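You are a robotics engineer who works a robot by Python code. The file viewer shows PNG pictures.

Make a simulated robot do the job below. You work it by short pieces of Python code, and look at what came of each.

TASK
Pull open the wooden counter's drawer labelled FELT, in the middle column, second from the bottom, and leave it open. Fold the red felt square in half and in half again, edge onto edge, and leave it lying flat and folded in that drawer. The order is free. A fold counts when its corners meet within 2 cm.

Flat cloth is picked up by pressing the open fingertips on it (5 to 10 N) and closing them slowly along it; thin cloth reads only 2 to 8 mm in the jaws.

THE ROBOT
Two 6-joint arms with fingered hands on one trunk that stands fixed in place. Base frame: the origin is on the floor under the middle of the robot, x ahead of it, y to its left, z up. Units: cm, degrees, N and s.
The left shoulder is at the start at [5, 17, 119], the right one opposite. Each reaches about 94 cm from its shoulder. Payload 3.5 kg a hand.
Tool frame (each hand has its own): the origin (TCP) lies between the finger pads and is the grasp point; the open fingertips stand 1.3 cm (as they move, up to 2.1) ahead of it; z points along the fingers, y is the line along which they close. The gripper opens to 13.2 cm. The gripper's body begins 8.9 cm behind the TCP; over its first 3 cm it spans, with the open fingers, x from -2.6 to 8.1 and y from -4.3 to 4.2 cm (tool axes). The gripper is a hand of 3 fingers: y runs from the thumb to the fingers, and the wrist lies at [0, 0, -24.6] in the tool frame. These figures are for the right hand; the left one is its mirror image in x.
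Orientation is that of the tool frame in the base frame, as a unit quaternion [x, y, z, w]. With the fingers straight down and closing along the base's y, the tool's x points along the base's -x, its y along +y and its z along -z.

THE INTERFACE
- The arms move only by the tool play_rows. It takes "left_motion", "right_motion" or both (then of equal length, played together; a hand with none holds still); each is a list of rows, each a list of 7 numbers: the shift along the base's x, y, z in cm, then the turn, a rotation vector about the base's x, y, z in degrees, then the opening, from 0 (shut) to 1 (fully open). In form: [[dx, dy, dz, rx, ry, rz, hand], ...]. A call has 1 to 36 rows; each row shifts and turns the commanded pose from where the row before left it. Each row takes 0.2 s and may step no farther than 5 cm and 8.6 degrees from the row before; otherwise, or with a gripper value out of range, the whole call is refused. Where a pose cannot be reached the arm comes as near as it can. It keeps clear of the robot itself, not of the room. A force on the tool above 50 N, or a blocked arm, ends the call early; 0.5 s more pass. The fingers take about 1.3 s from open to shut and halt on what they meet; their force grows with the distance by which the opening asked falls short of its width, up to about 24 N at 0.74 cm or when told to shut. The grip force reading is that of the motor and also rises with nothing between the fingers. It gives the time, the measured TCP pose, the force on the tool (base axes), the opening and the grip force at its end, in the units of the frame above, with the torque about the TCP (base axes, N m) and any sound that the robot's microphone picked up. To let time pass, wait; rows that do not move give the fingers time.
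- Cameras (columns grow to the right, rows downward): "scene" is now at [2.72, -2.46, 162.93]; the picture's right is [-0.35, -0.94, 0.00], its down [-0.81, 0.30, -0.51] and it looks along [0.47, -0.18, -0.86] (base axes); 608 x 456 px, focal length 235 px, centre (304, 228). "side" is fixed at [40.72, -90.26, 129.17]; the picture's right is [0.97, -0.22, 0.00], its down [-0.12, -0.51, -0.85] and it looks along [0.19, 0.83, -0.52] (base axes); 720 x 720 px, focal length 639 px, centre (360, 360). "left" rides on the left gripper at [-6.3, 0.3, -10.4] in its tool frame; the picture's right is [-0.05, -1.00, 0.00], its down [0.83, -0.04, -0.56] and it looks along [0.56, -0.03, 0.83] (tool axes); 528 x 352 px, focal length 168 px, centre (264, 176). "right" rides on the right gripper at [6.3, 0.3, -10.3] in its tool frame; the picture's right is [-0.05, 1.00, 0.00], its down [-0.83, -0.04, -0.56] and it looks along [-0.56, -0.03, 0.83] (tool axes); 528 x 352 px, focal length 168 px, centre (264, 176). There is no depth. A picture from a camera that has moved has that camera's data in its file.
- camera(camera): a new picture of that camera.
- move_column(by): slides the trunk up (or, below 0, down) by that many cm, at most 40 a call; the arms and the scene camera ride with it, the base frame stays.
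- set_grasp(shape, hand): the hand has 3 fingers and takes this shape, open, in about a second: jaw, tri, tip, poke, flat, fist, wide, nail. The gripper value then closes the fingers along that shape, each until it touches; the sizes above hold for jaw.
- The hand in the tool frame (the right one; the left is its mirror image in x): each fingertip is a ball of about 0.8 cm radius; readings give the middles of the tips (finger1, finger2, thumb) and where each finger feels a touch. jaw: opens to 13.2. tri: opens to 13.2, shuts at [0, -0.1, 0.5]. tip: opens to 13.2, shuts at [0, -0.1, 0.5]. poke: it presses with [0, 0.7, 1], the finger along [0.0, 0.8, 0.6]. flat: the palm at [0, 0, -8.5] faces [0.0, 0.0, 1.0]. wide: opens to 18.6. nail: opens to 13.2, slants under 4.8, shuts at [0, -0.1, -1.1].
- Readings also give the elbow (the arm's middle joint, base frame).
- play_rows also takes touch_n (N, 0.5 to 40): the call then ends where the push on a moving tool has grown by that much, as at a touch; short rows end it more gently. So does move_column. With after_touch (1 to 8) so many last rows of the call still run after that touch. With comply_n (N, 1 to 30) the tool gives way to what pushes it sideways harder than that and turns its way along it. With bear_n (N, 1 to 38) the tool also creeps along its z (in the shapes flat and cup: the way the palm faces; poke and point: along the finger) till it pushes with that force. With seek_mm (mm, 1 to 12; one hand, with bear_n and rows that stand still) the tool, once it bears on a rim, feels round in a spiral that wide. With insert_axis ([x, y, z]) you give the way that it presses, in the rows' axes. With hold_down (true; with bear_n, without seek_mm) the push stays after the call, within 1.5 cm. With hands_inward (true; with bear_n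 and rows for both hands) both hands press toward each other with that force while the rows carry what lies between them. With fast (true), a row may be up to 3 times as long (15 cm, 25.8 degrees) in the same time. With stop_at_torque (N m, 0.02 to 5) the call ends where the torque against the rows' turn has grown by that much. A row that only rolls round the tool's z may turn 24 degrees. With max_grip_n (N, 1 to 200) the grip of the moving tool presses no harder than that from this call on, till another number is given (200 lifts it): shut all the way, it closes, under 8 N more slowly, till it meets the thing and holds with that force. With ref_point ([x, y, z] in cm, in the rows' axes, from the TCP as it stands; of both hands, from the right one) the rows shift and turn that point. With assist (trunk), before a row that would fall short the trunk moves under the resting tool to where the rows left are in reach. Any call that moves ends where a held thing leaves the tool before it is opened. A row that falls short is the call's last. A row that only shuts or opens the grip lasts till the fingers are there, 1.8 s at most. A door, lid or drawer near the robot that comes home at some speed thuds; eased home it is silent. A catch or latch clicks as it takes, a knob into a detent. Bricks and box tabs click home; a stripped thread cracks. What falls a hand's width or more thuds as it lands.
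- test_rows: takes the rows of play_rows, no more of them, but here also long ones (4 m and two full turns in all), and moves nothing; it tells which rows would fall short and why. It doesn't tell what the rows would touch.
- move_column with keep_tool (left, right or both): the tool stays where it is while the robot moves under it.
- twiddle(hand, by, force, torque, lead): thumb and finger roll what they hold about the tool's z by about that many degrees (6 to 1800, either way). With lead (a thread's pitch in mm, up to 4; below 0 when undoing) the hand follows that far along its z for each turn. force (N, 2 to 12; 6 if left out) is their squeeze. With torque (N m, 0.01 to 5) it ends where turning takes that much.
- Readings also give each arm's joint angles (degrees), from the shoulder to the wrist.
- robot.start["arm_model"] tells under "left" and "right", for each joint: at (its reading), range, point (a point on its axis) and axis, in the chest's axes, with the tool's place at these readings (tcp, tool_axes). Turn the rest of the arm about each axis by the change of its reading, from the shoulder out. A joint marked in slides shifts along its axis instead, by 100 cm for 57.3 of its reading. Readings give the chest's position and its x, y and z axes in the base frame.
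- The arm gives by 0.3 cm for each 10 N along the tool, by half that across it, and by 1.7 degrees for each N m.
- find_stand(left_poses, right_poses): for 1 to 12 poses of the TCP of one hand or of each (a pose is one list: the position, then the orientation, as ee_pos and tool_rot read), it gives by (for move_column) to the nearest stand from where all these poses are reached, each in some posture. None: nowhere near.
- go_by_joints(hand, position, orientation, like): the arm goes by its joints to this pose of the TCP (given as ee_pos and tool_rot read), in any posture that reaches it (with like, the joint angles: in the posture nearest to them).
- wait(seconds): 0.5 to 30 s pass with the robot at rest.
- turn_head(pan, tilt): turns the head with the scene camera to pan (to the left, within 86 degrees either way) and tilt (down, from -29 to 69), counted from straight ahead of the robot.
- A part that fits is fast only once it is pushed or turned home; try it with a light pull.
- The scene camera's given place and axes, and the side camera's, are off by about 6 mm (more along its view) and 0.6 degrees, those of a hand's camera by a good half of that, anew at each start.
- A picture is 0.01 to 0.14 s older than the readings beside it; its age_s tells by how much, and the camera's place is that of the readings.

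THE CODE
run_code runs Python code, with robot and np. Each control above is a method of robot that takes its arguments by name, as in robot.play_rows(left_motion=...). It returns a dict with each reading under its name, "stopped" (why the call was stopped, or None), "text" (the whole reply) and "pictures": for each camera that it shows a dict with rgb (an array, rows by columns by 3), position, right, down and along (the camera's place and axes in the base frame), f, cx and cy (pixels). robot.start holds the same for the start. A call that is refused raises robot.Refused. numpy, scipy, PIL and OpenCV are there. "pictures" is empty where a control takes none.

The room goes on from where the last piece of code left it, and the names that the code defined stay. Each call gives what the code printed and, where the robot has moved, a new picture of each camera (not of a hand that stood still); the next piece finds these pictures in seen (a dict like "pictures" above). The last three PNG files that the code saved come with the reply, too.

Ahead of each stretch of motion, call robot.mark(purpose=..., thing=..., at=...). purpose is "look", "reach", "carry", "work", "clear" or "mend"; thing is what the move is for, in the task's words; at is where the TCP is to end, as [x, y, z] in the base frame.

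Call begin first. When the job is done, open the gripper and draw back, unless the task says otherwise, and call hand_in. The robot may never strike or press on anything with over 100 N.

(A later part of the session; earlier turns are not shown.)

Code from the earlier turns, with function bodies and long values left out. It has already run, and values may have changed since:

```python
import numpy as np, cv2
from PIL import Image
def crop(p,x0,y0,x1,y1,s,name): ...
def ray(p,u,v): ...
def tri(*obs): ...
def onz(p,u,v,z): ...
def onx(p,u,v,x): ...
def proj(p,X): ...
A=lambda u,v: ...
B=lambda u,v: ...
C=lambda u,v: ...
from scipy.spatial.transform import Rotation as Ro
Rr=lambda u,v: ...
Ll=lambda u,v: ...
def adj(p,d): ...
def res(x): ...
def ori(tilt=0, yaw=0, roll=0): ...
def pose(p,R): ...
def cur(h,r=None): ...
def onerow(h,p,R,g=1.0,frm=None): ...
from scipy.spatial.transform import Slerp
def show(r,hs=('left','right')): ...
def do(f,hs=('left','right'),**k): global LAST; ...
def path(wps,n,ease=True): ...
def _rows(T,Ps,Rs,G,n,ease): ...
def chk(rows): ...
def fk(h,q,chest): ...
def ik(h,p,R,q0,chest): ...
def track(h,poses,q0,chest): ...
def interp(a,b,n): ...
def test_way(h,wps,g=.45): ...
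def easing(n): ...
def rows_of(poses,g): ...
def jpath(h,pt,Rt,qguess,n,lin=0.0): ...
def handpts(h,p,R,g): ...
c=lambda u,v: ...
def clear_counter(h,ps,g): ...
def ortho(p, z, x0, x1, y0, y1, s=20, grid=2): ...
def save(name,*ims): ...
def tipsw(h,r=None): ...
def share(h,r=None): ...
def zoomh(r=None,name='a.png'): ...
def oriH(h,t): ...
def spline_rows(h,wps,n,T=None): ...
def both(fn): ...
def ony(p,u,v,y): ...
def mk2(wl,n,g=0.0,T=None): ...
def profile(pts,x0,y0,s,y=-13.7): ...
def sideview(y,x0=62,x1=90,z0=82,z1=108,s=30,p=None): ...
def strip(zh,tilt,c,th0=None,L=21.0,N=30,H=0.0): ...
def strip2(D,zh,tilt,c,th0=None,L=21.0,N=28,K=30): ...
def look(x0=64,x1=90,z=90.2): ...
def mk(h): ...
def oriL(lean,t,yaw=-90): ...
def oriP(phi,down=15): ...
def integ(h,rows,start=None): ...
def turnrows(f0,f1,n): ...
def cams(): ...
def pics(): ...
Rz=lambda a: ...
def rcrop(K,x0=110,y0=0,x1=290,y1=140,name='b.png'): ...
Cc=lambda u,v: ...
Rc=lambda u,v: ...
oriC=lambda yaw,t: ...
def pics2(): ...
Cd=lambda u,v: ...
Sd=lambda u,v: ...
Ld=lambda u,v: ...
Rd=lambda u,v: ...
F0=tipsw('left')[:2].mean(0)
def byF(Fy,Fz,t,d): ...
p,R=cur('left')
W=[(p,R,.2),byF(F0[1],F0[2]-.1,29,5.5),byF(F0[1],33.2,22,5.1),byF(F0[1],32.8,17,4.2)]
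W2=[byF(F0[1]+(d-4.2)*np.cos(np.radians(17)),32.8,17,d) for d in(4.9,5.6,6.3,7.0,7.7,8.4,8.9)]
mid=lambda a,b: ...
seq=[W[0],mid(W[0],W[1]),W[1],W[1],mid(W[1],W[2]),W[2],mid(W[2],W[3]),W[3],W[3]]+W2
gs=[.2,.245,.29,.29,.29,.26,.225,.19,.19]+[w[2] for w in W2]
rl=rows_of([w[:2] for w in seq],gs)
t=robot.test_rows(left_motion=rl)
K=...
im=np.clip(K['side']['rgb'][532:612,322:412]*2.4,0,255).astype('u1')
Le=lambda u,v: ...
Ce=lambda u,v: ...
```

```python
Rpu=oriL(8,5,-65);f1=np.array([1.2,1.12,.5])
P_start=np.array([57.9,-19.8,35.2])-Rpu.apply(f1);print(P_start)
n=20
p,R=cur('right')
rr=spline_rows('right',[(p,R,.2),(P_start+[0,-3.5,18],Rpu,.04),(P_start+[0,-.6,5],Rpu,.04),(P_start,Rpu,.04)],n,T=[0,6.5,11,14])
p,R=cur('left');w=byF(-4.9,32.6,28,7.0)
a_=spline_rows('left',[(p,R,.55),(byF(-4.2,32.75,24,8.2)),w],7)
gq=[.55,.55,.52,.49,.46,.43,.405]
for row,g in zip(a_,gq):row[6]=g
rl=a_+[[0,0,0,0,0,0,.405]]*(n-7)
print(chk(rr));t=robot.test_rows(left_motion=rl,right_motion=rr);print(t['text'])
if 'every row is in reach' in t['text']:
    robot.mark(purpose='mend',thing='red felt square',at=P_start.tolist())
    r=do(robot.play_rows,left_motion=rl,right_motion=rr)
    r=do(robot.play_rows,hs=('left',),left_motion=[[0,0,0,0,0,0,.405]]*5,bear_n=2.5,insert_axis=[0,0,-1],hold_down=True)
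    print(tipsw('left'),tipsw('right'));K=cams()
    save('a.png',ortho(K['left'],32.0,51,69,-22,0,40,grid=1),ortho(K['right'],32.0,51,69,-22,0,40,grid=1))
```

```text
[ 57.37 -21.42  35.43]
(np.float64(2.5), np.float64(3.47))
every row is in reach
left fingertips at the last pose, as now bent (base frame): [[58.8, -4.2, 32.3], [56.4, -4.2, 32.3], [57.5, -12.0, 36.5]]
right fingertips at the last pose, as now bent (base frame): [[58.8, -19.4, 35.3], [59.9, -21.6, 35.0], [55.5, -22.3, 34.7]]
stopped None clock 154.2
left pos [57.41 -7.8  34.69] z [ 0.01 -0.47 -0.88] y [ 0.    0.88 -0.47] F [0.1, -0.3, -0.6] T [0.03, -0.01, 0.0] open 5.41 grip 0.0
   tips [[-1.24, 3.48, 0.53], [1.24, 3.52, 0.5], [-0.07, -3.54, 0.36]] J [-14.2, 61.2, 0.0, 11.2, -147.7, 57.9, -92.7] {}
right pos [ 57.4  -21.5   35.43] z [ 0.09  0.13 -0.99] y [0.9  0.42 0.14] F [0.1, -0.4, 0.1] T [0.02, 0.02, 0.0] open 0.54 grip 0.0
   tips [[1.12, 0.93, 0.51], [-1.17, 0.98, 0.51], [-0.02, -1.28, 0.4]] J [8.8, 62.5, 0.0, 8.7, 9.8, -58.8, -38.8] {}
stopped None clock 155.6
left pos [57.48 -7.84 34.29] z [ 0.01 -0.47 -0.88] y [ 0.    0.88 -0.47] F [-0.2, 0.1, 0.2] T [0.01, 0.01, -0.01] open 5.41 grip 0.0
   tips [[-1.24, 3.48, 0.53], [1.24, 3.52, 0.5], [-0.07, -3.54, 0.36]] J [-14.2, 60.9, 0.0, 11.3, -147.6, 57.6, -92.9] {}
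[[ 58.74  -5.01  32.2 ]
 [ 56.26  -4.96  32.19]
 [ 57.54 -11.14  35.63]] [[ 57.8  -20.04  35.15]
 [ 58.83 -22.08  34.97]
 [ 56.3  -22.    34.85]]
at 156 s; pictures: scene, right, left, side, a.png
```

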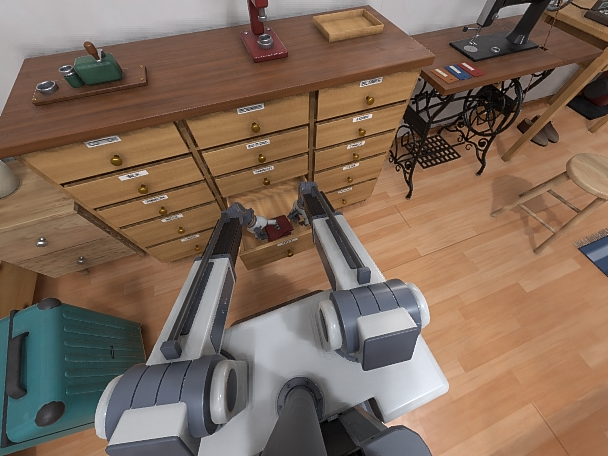

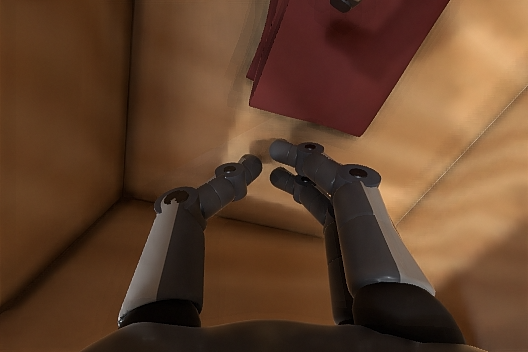

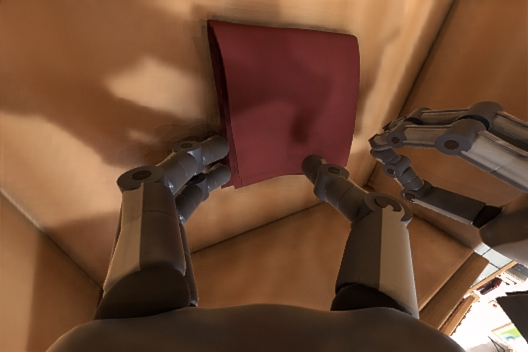

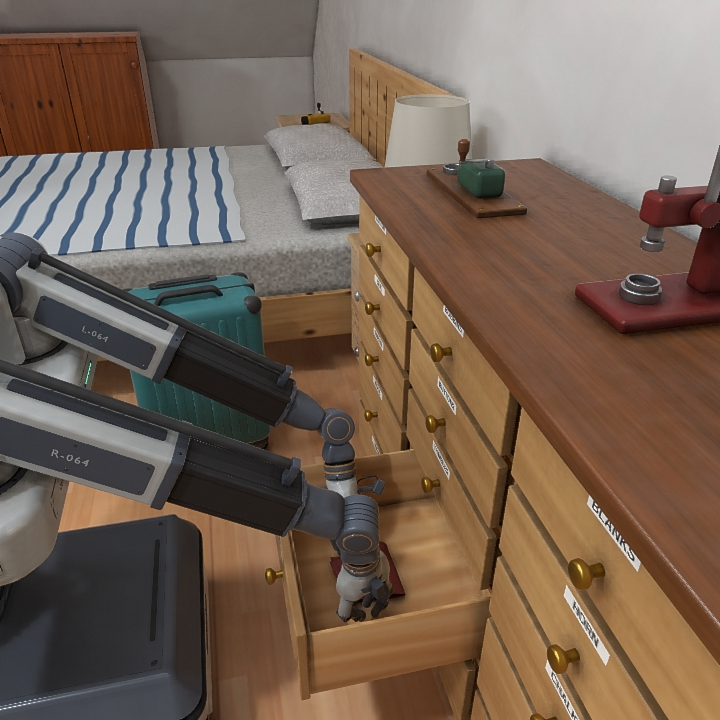

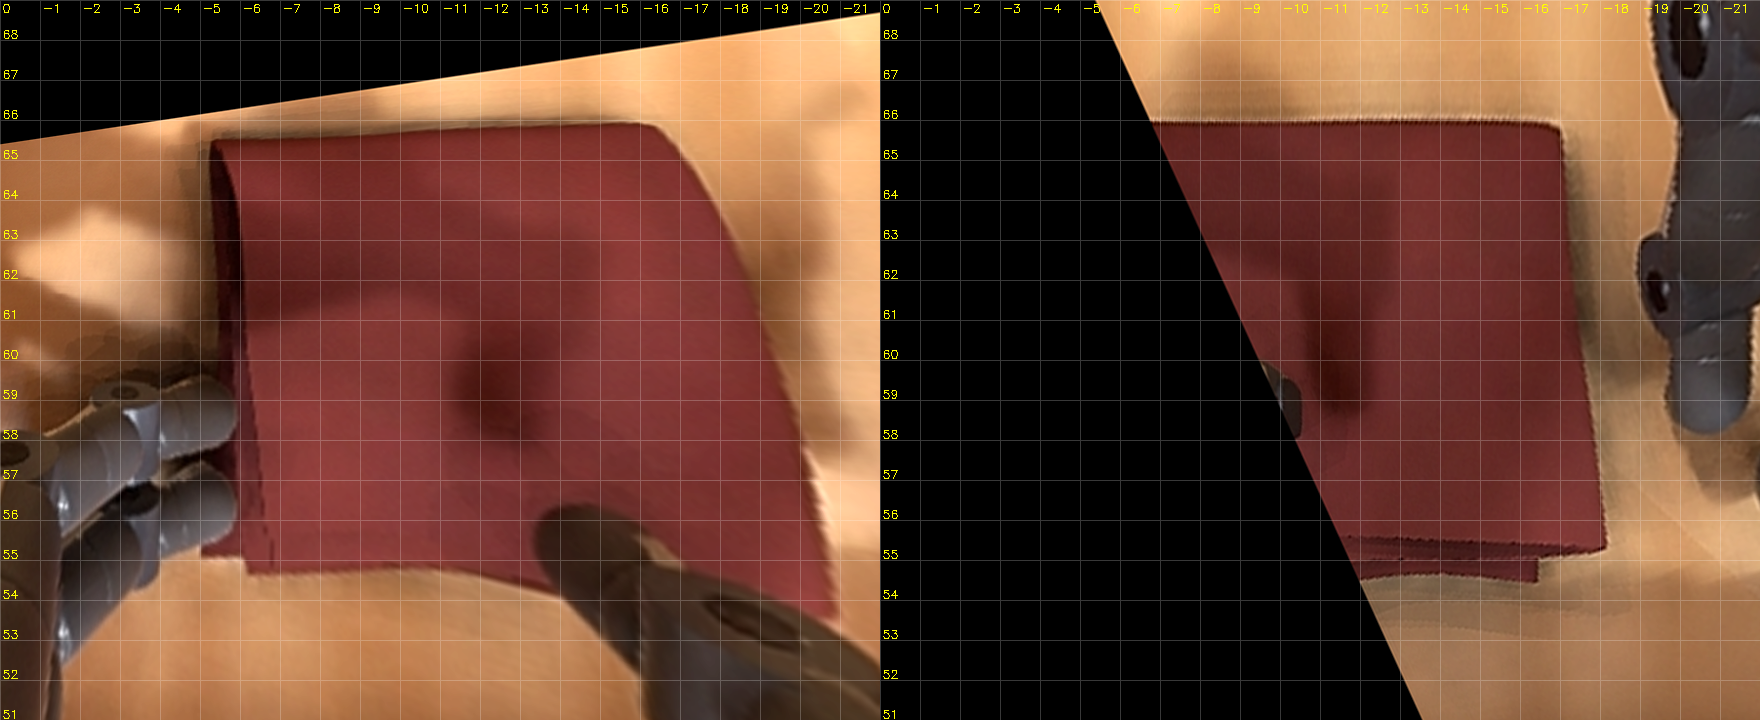

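```python
r=do(robot.play_rows,hs=('left',),left_motion=[[0,0,0,0,0,0,.405]]*4,bear_n=2.5,insert_axis=[0,0,-1],hold_down=True)
robot.mark(purpose='mend',thing='red felt square',at=[56.8,-19,35.2])
s=np.diff(easing(9));rr=[[-.6*k,2.45*k,-.25*k,0,0,0,.04] for k in s]
t=robot.test_rows(right_motion=rr);print(t['text'])
def top():
    K=cams();save('a.png',ortho(K['left'],31.8,51,69,-22,0,40,grid=1),ortho(K['right'],32.0,51,69,-22,0,40,grid=1))
    im=np.clip(K['left']['rgb'][10:200,190:390]*2.2,0,255).astype('u1');Image.fromarray(im).resize((1200,1140),Image.BICUBIC).save('b.png');return K
if 'every row is in reach' in t['text']:
    r=do(robot.play_rows,right_motion=rr);print(tipsw('left'),tipsw('right'));K=top()
```

```text
stopped None clock 156.6
left pos [57.49 -7.68 33.95] z [ 0.01 -0.47 -0.88] y [ 0.    0.88 -0.47] F [0.1, 1.2, 0.9] T [0.02, 0.01, -0.03] open 5.38 grip 0.0
   tips [[-1.24, 3.48, 0.53], [1.26, 3.37, 0.51], [-0.07, -3.54, 0.36]] J [-14.2, 60.7, 0.0, 11.3, -147.5, 57.4, -93.0] {}
every row is in reach
right fingertips at the last pose, as now bent (base frame): [[57.3, -17.5, 34.9], [58.3, -19.6, 34.7], [55.8, -19.5, 34.6]]
stopped None clock 158.9
left pos [57.47 -7.72 33.92] z [ 0.01 -0.47 -0.88] y [ 0.    0.88 -0.47] F [-0.4, -0.1, 1.2] T [0.05, 0.06, -0.01] open 5.39 grip 0.0
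   tips [[-1.24, 3.48, 0.53], [1.26, 3.37, 0.51], [-0.07, -3.54, 0.36]] J [-14.2, 60.7, 0.0, 11.3, -147.6, 57.4, -92.9] {}
right pos [ 56.91 -19.07  35.15] z [ 0.09  0.13 -0.99] y [0.9  0.42 0.14] F [0.3, -0.8, -0.1] T [0.02, -0.01, -0.01] open 0.54 grip 0.0
   tips [[1.12, 0.93, 0.51], [-1.17, 0.98, 0.51], [-0.02, -1.28, 0.4]] J [6.1, 62.0, 0.0, 8.3, 9.7, -58.0, -36.2] {}
[[ 58.73  -4.89  31.83]
 [ 56.23  -4.98  31.88]
 [ 57.53 -11.02  35.26]] [[ 57.31 -17.61  34.87]
 [ 58.34 -19.65  34.69]
 [ 55.81 -19.57  34.57]]
at 159 s; pictures: scene, right, side, a.png, b.png
```

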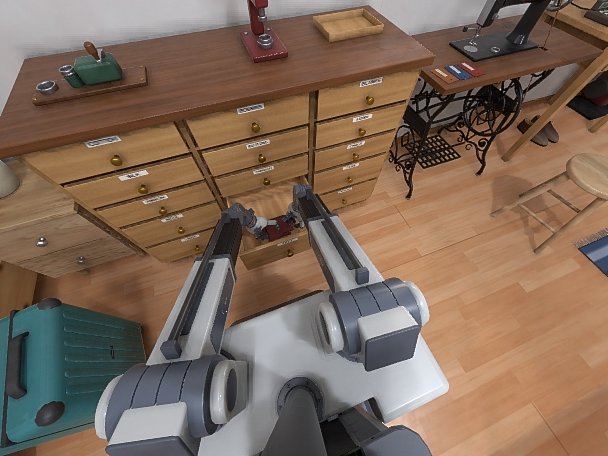

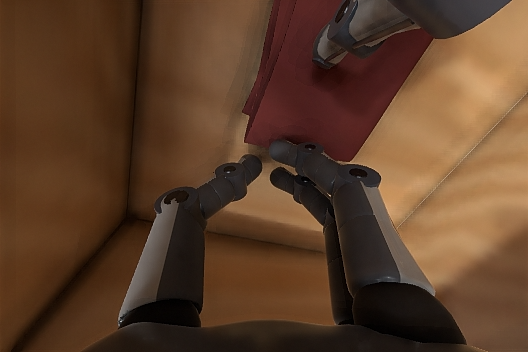

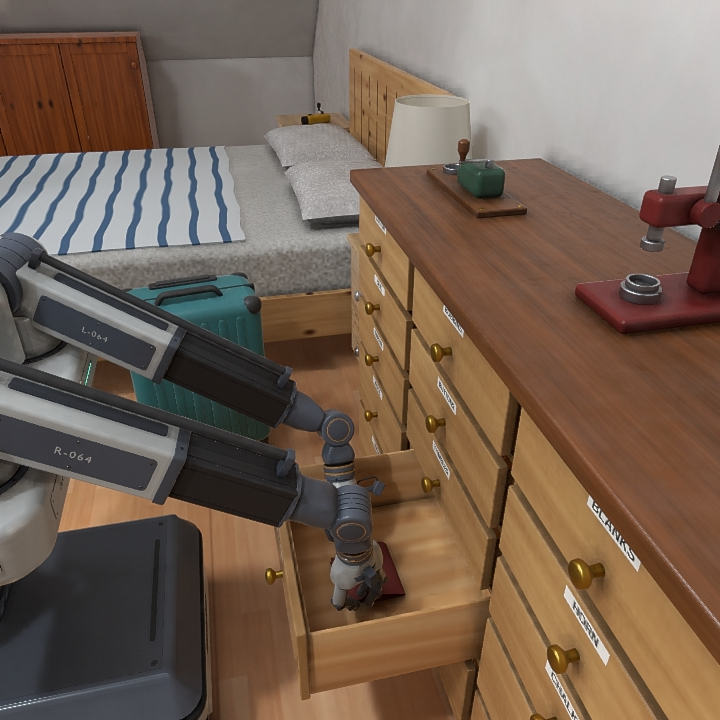

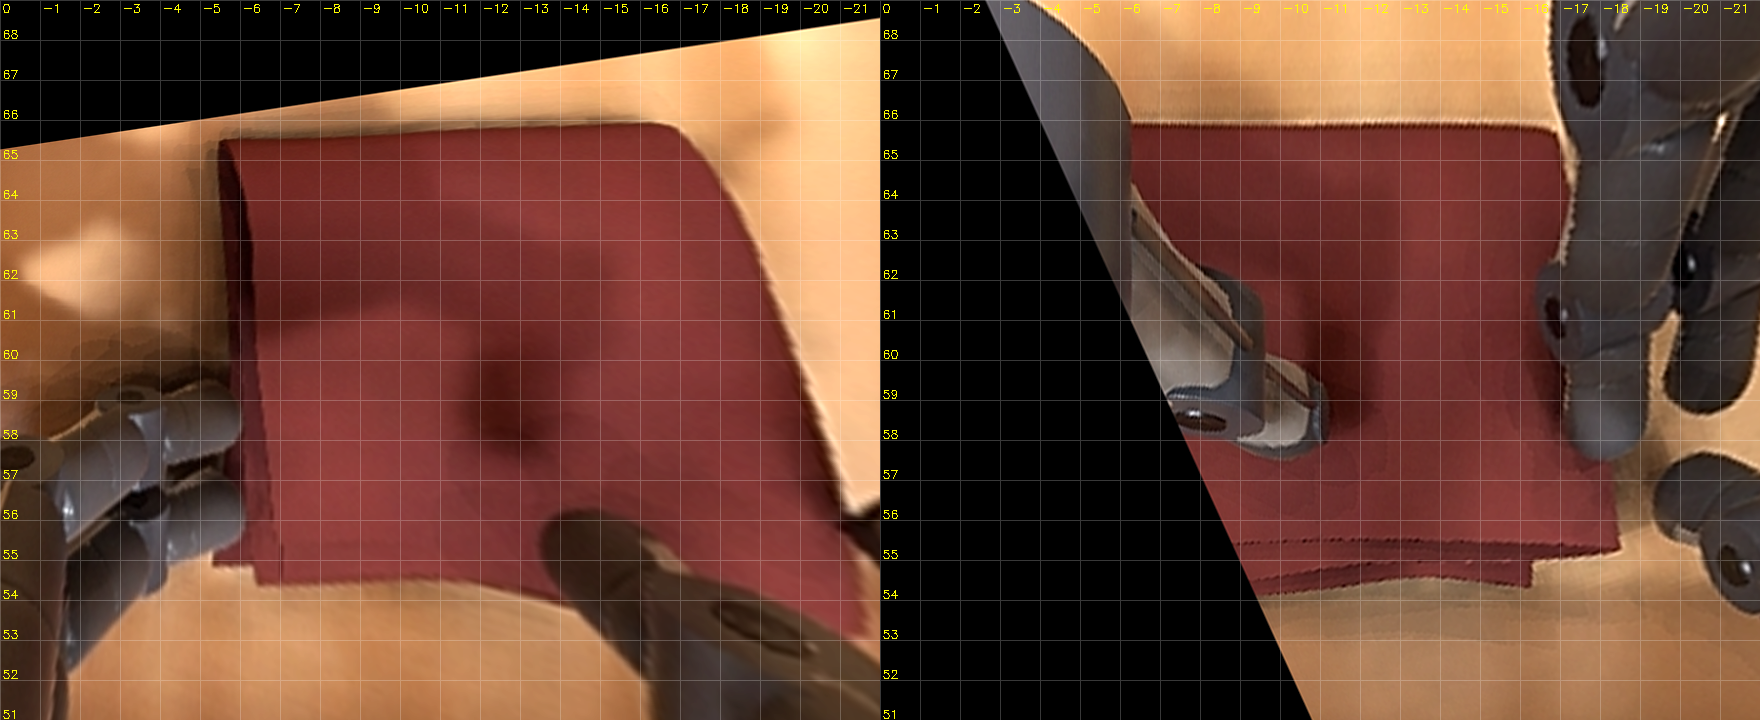

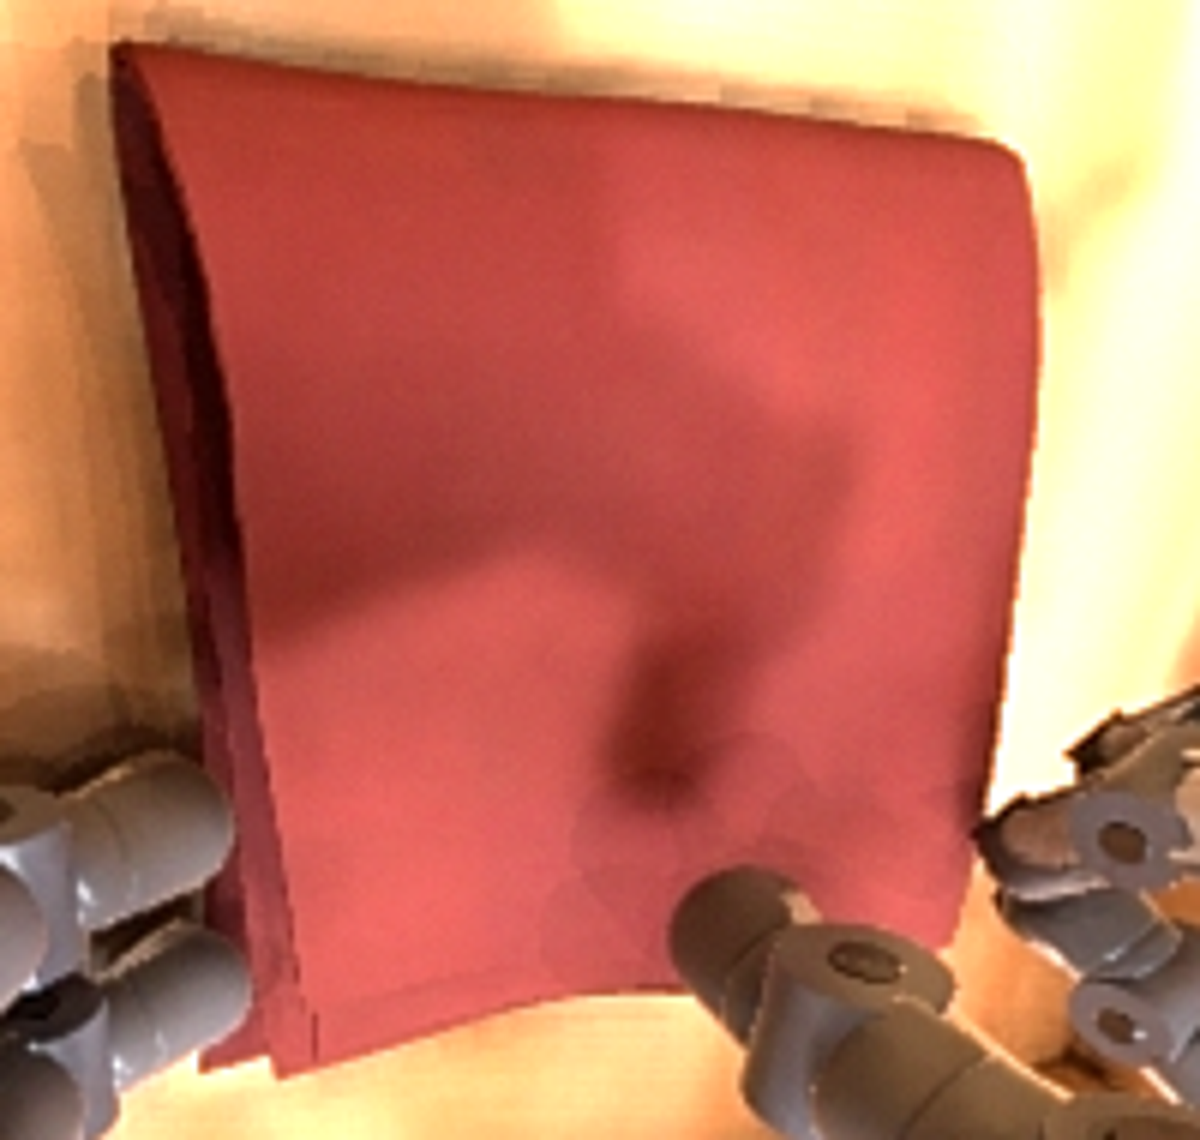

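```python
im=np.clip(K['right']['rgb'][0:190,220:440]*2.4,0,255).astype('u1');Image.fromarray(im).resize((1320,1140),Image.BICUBIC).save('c.png')
print('far top',tri((K['right'],244.5,141.5),(K['left'],348.7,167.5)))
print('far low',[onz(K['right'],242,113,z) for z in(31.5,32,32.5)])
for u,v in[(262,143),(320,156),(345,161)]:
    print([onz(K['right'],u,v,z) for z in(33,34,34.5)])
```

```text
far top (array([ 55.1 , -17.93,  33.97]), [0.1, 0.1])
far low [array([ 54.38, -16.37,  31.5 ]), array([ 54.35, -16.31,  32.  ]), array([ 54.32, -16.25,  32.5 ])]
[array([ 56.5 , -17.78,  33.  ]), array([ 56.27, -17.53,  34.  ]), array([ 56.15, -17.41,  34.5 ])]
[array([ 61.78, -17.16,  33.  ]), array([ 61.14, -16.96,  34.  ]), array([ 60.82, -16.86,  34.5 ])]
[array([ 64.34, -16.8 ,  33.  ]), array([ 63.5 , -16.63,  34.  ]), array([ 63.08, -16.54,  34.5 ])]
at 159 s; pictures: c.png
```

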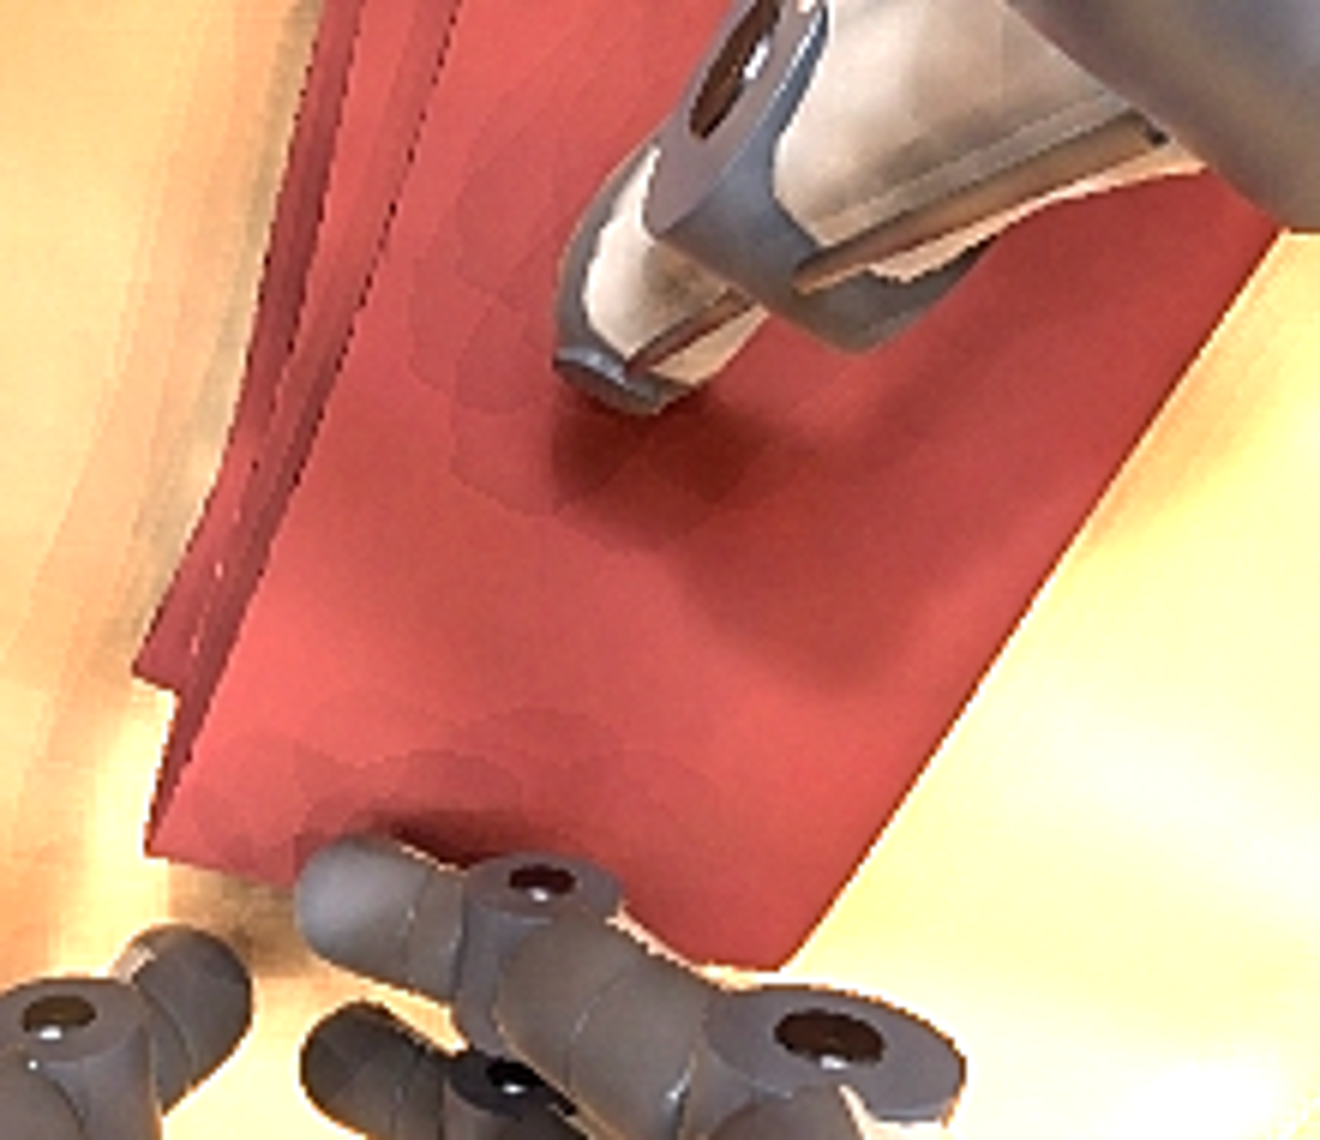

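```python
robot.mark(purpose='mend',thing='red felt square',at=[56.35,-17.2,34.2])
rr=[[0,0,-.3,0,0,0,.04],[-.05,.15,-.3,0,0,0,.04],[-.1,.35,-.2,0,0,0,.04],[-.12,.4,-.1,0,0,0,.04],[-.12,.4,0,0,0,0,.04],[-.1,.35,0,0,0,0,.04],[-.06,.2,0,0,0,0,.04]]
t=robot.test_rows(right_motion=rr);print(t['text'])
def rz(K):
    im=np.clip(K['right']['rgb'][0:190,220:440]*2.4,0,255).astype('u1');Image.fromarray(im).resize((1320,1140),Image.BICUBIC).save('c.png')
if 'every row is in reach' in t['text']:
    r=do(robot.play_rows,right_motion=rr);print(tipsw('left'),tipsw('right'));K=top();rz(K)
```

```text
every row is in reach
right fingertips at the last pose, as now bent (base frame): [[56.7, -15.6, 34.0], [57.8, -17.8, 33.8], [55.3, -17.6, 33.7]]
stopped None clock 160.8
left pos [57.51 -7.71 33.97] z [ 0.01 -0.47 -0.88] y [ 0.    0.88 -0.47] F [0.4, 0.3, 2.9] T [-0.01, 0.09, 0.03] open 5.41 grip 0.1
   tips [[-1.24, 3.48, 0.53], [1.18, 3.51, 0.47], [-0.07, -3.54, 0.36]] J [-14.2, 60.7, 0.0, 11.4, -147.6, 57.5, -92.8] {}
right pos [ 56.35 -17.28  34.37] z [ 0.09  0.13 -0.99] y [0.9  0.42 0.14] F [0.1, -0.7, -0.2] T [0.0, 0.01, -0.01] open 0.54 grip 0.1
   tips [[1.12, 0.93, 0.51], [-1.17, 0.98, 0.51], [-0.02, -1.28, 0.4]] J [4.1, 60.9, 0.0, 8.2, 9.6, -56.6, -34.4] {}
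[[ 58.77  -4.88  31.89]
 [ 56.35  -4.82  31.91]
 [ 57.57 -11.01  35.3 ]] [[ 56.75 -15.82  34.09]
 [ 57.78 -17.86  33.91]
 [ 55.25 -17.78  33.79]]
at 161 s; pictures: scene, right, side, a.png, b.png, c.png
```

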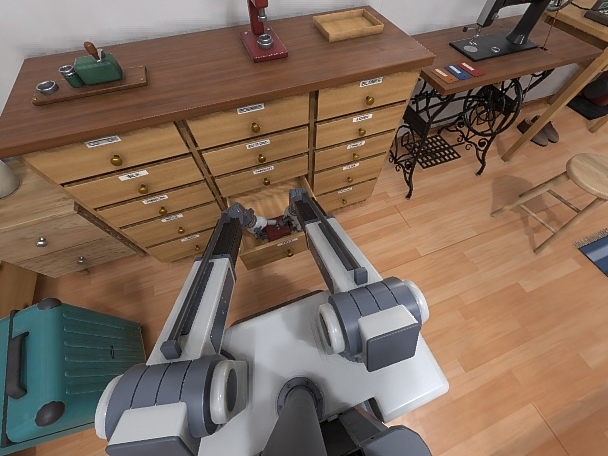

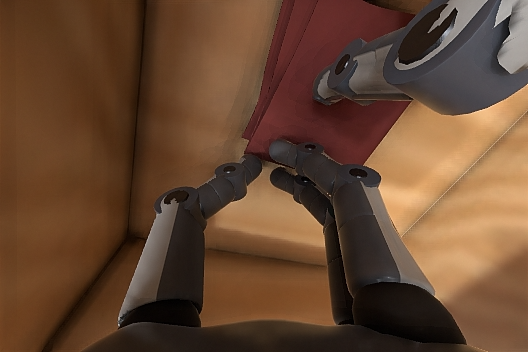

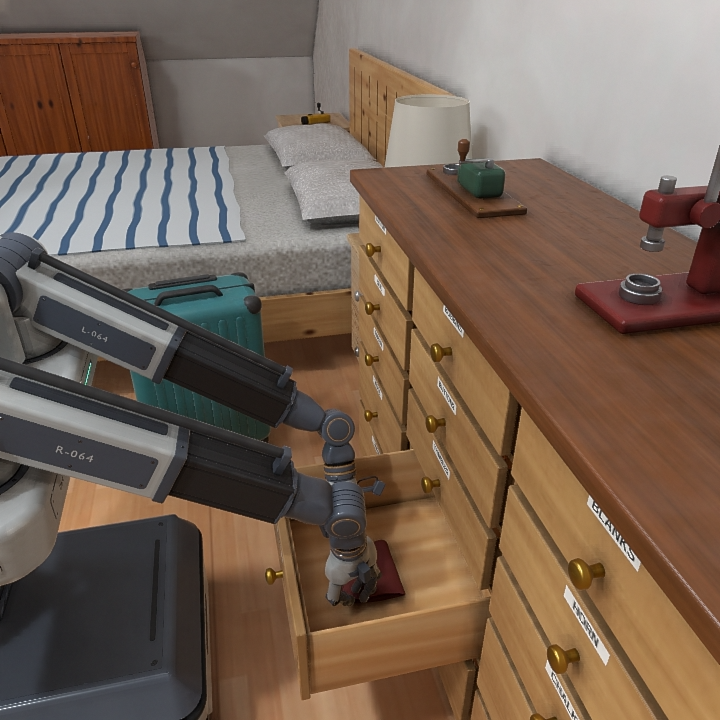

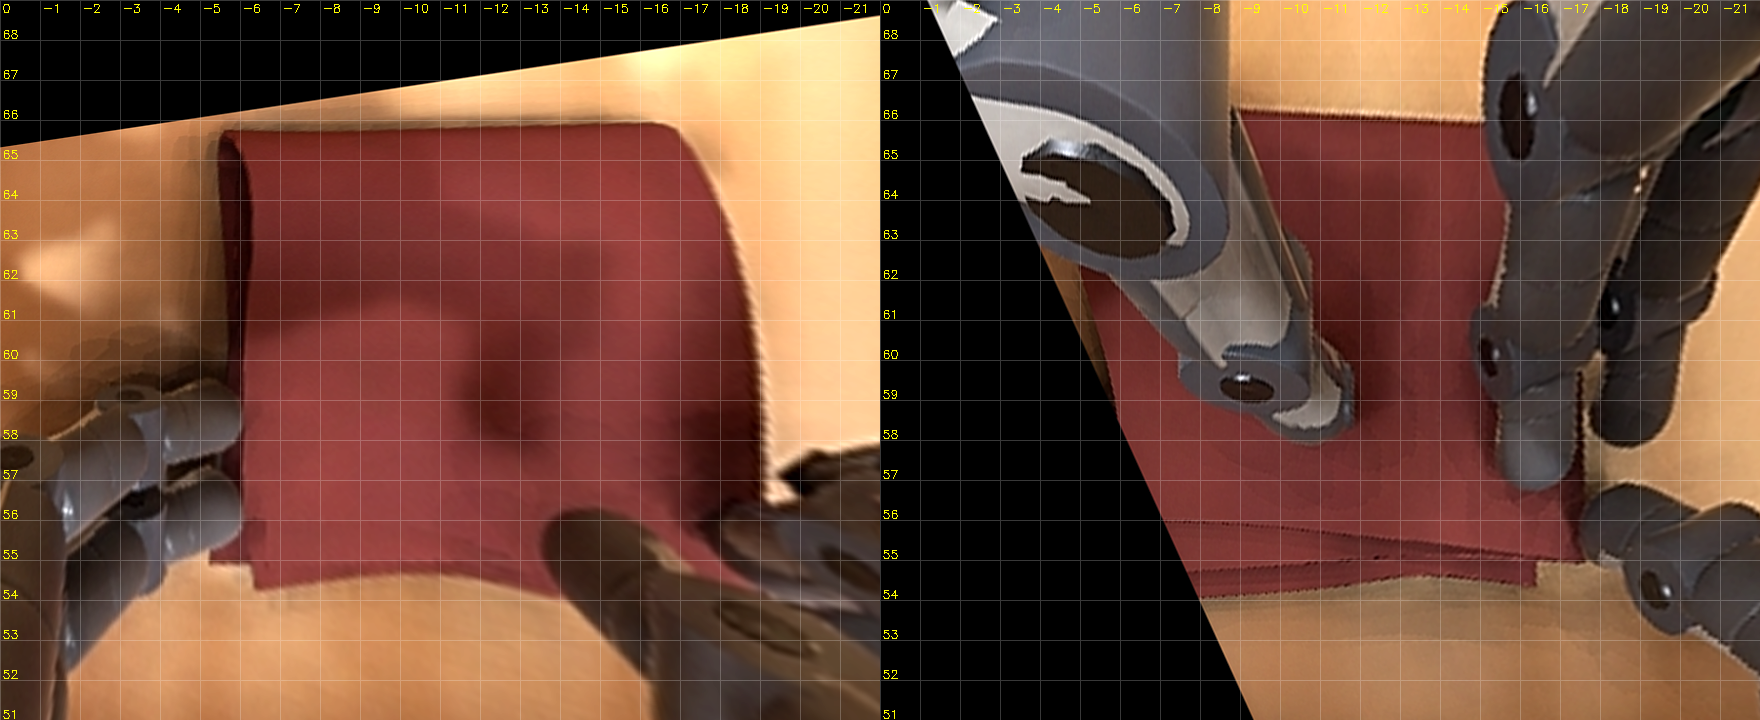

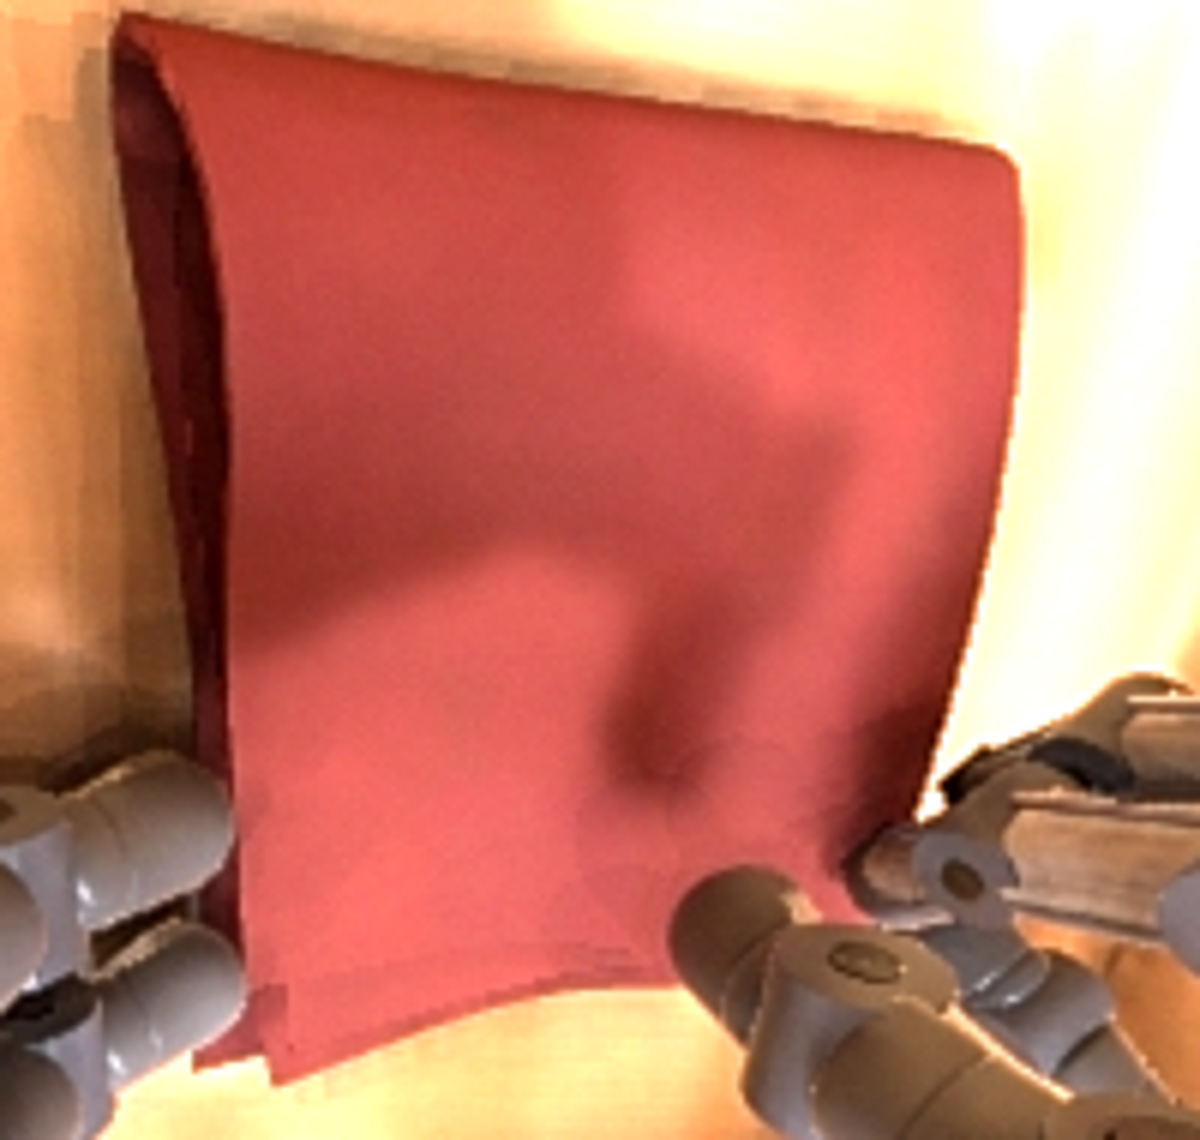

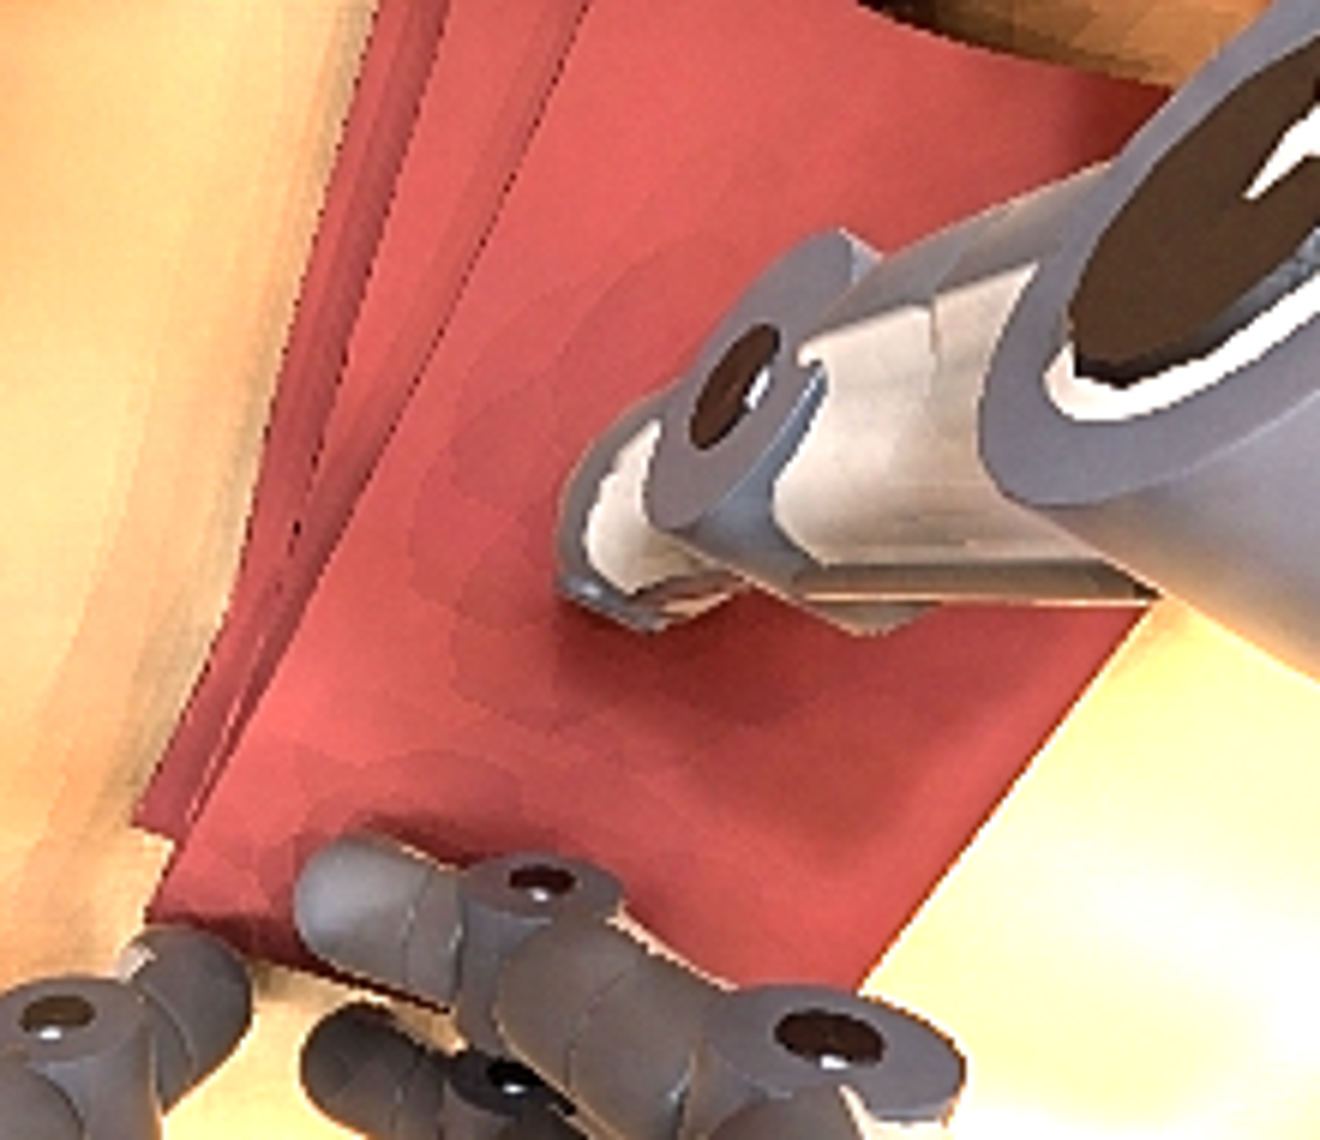

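```python
K=top()
rz(K)
print(cur('left'),cur('right'))
print(tipsw('left'),tipsw('right'))
```

```text
(array([57.51, -7.71, 33.97]), Rotation.from_matrix(array([[-1.  ,  0.  ,  0.01],
                            [ 0.  ,  0.88, -0.47],
                            [-0.01, -0.47, -0.88]]))) (array([ 56.35, -17.28,  34.37]), Rotation.from_matrix(array([[-0.43,  0.9 ,  0.09],
                            [ 0.9 ,  0.42,  0.13],
                            [ 0.08,  0.14, -0.99]])))
[[ 58.77  -4.88  31.89]
 [ 56.35  -4.82  31.91]
 [ 57.57 -11.01  35.3 ]] [[ 56.75 -15.82  34.09]
 [ 57.78 -17.86  33.91]
 [ 55.25 -17.78  33.79]]
at 161 s; pictures: a.png, b.png, c.png
```

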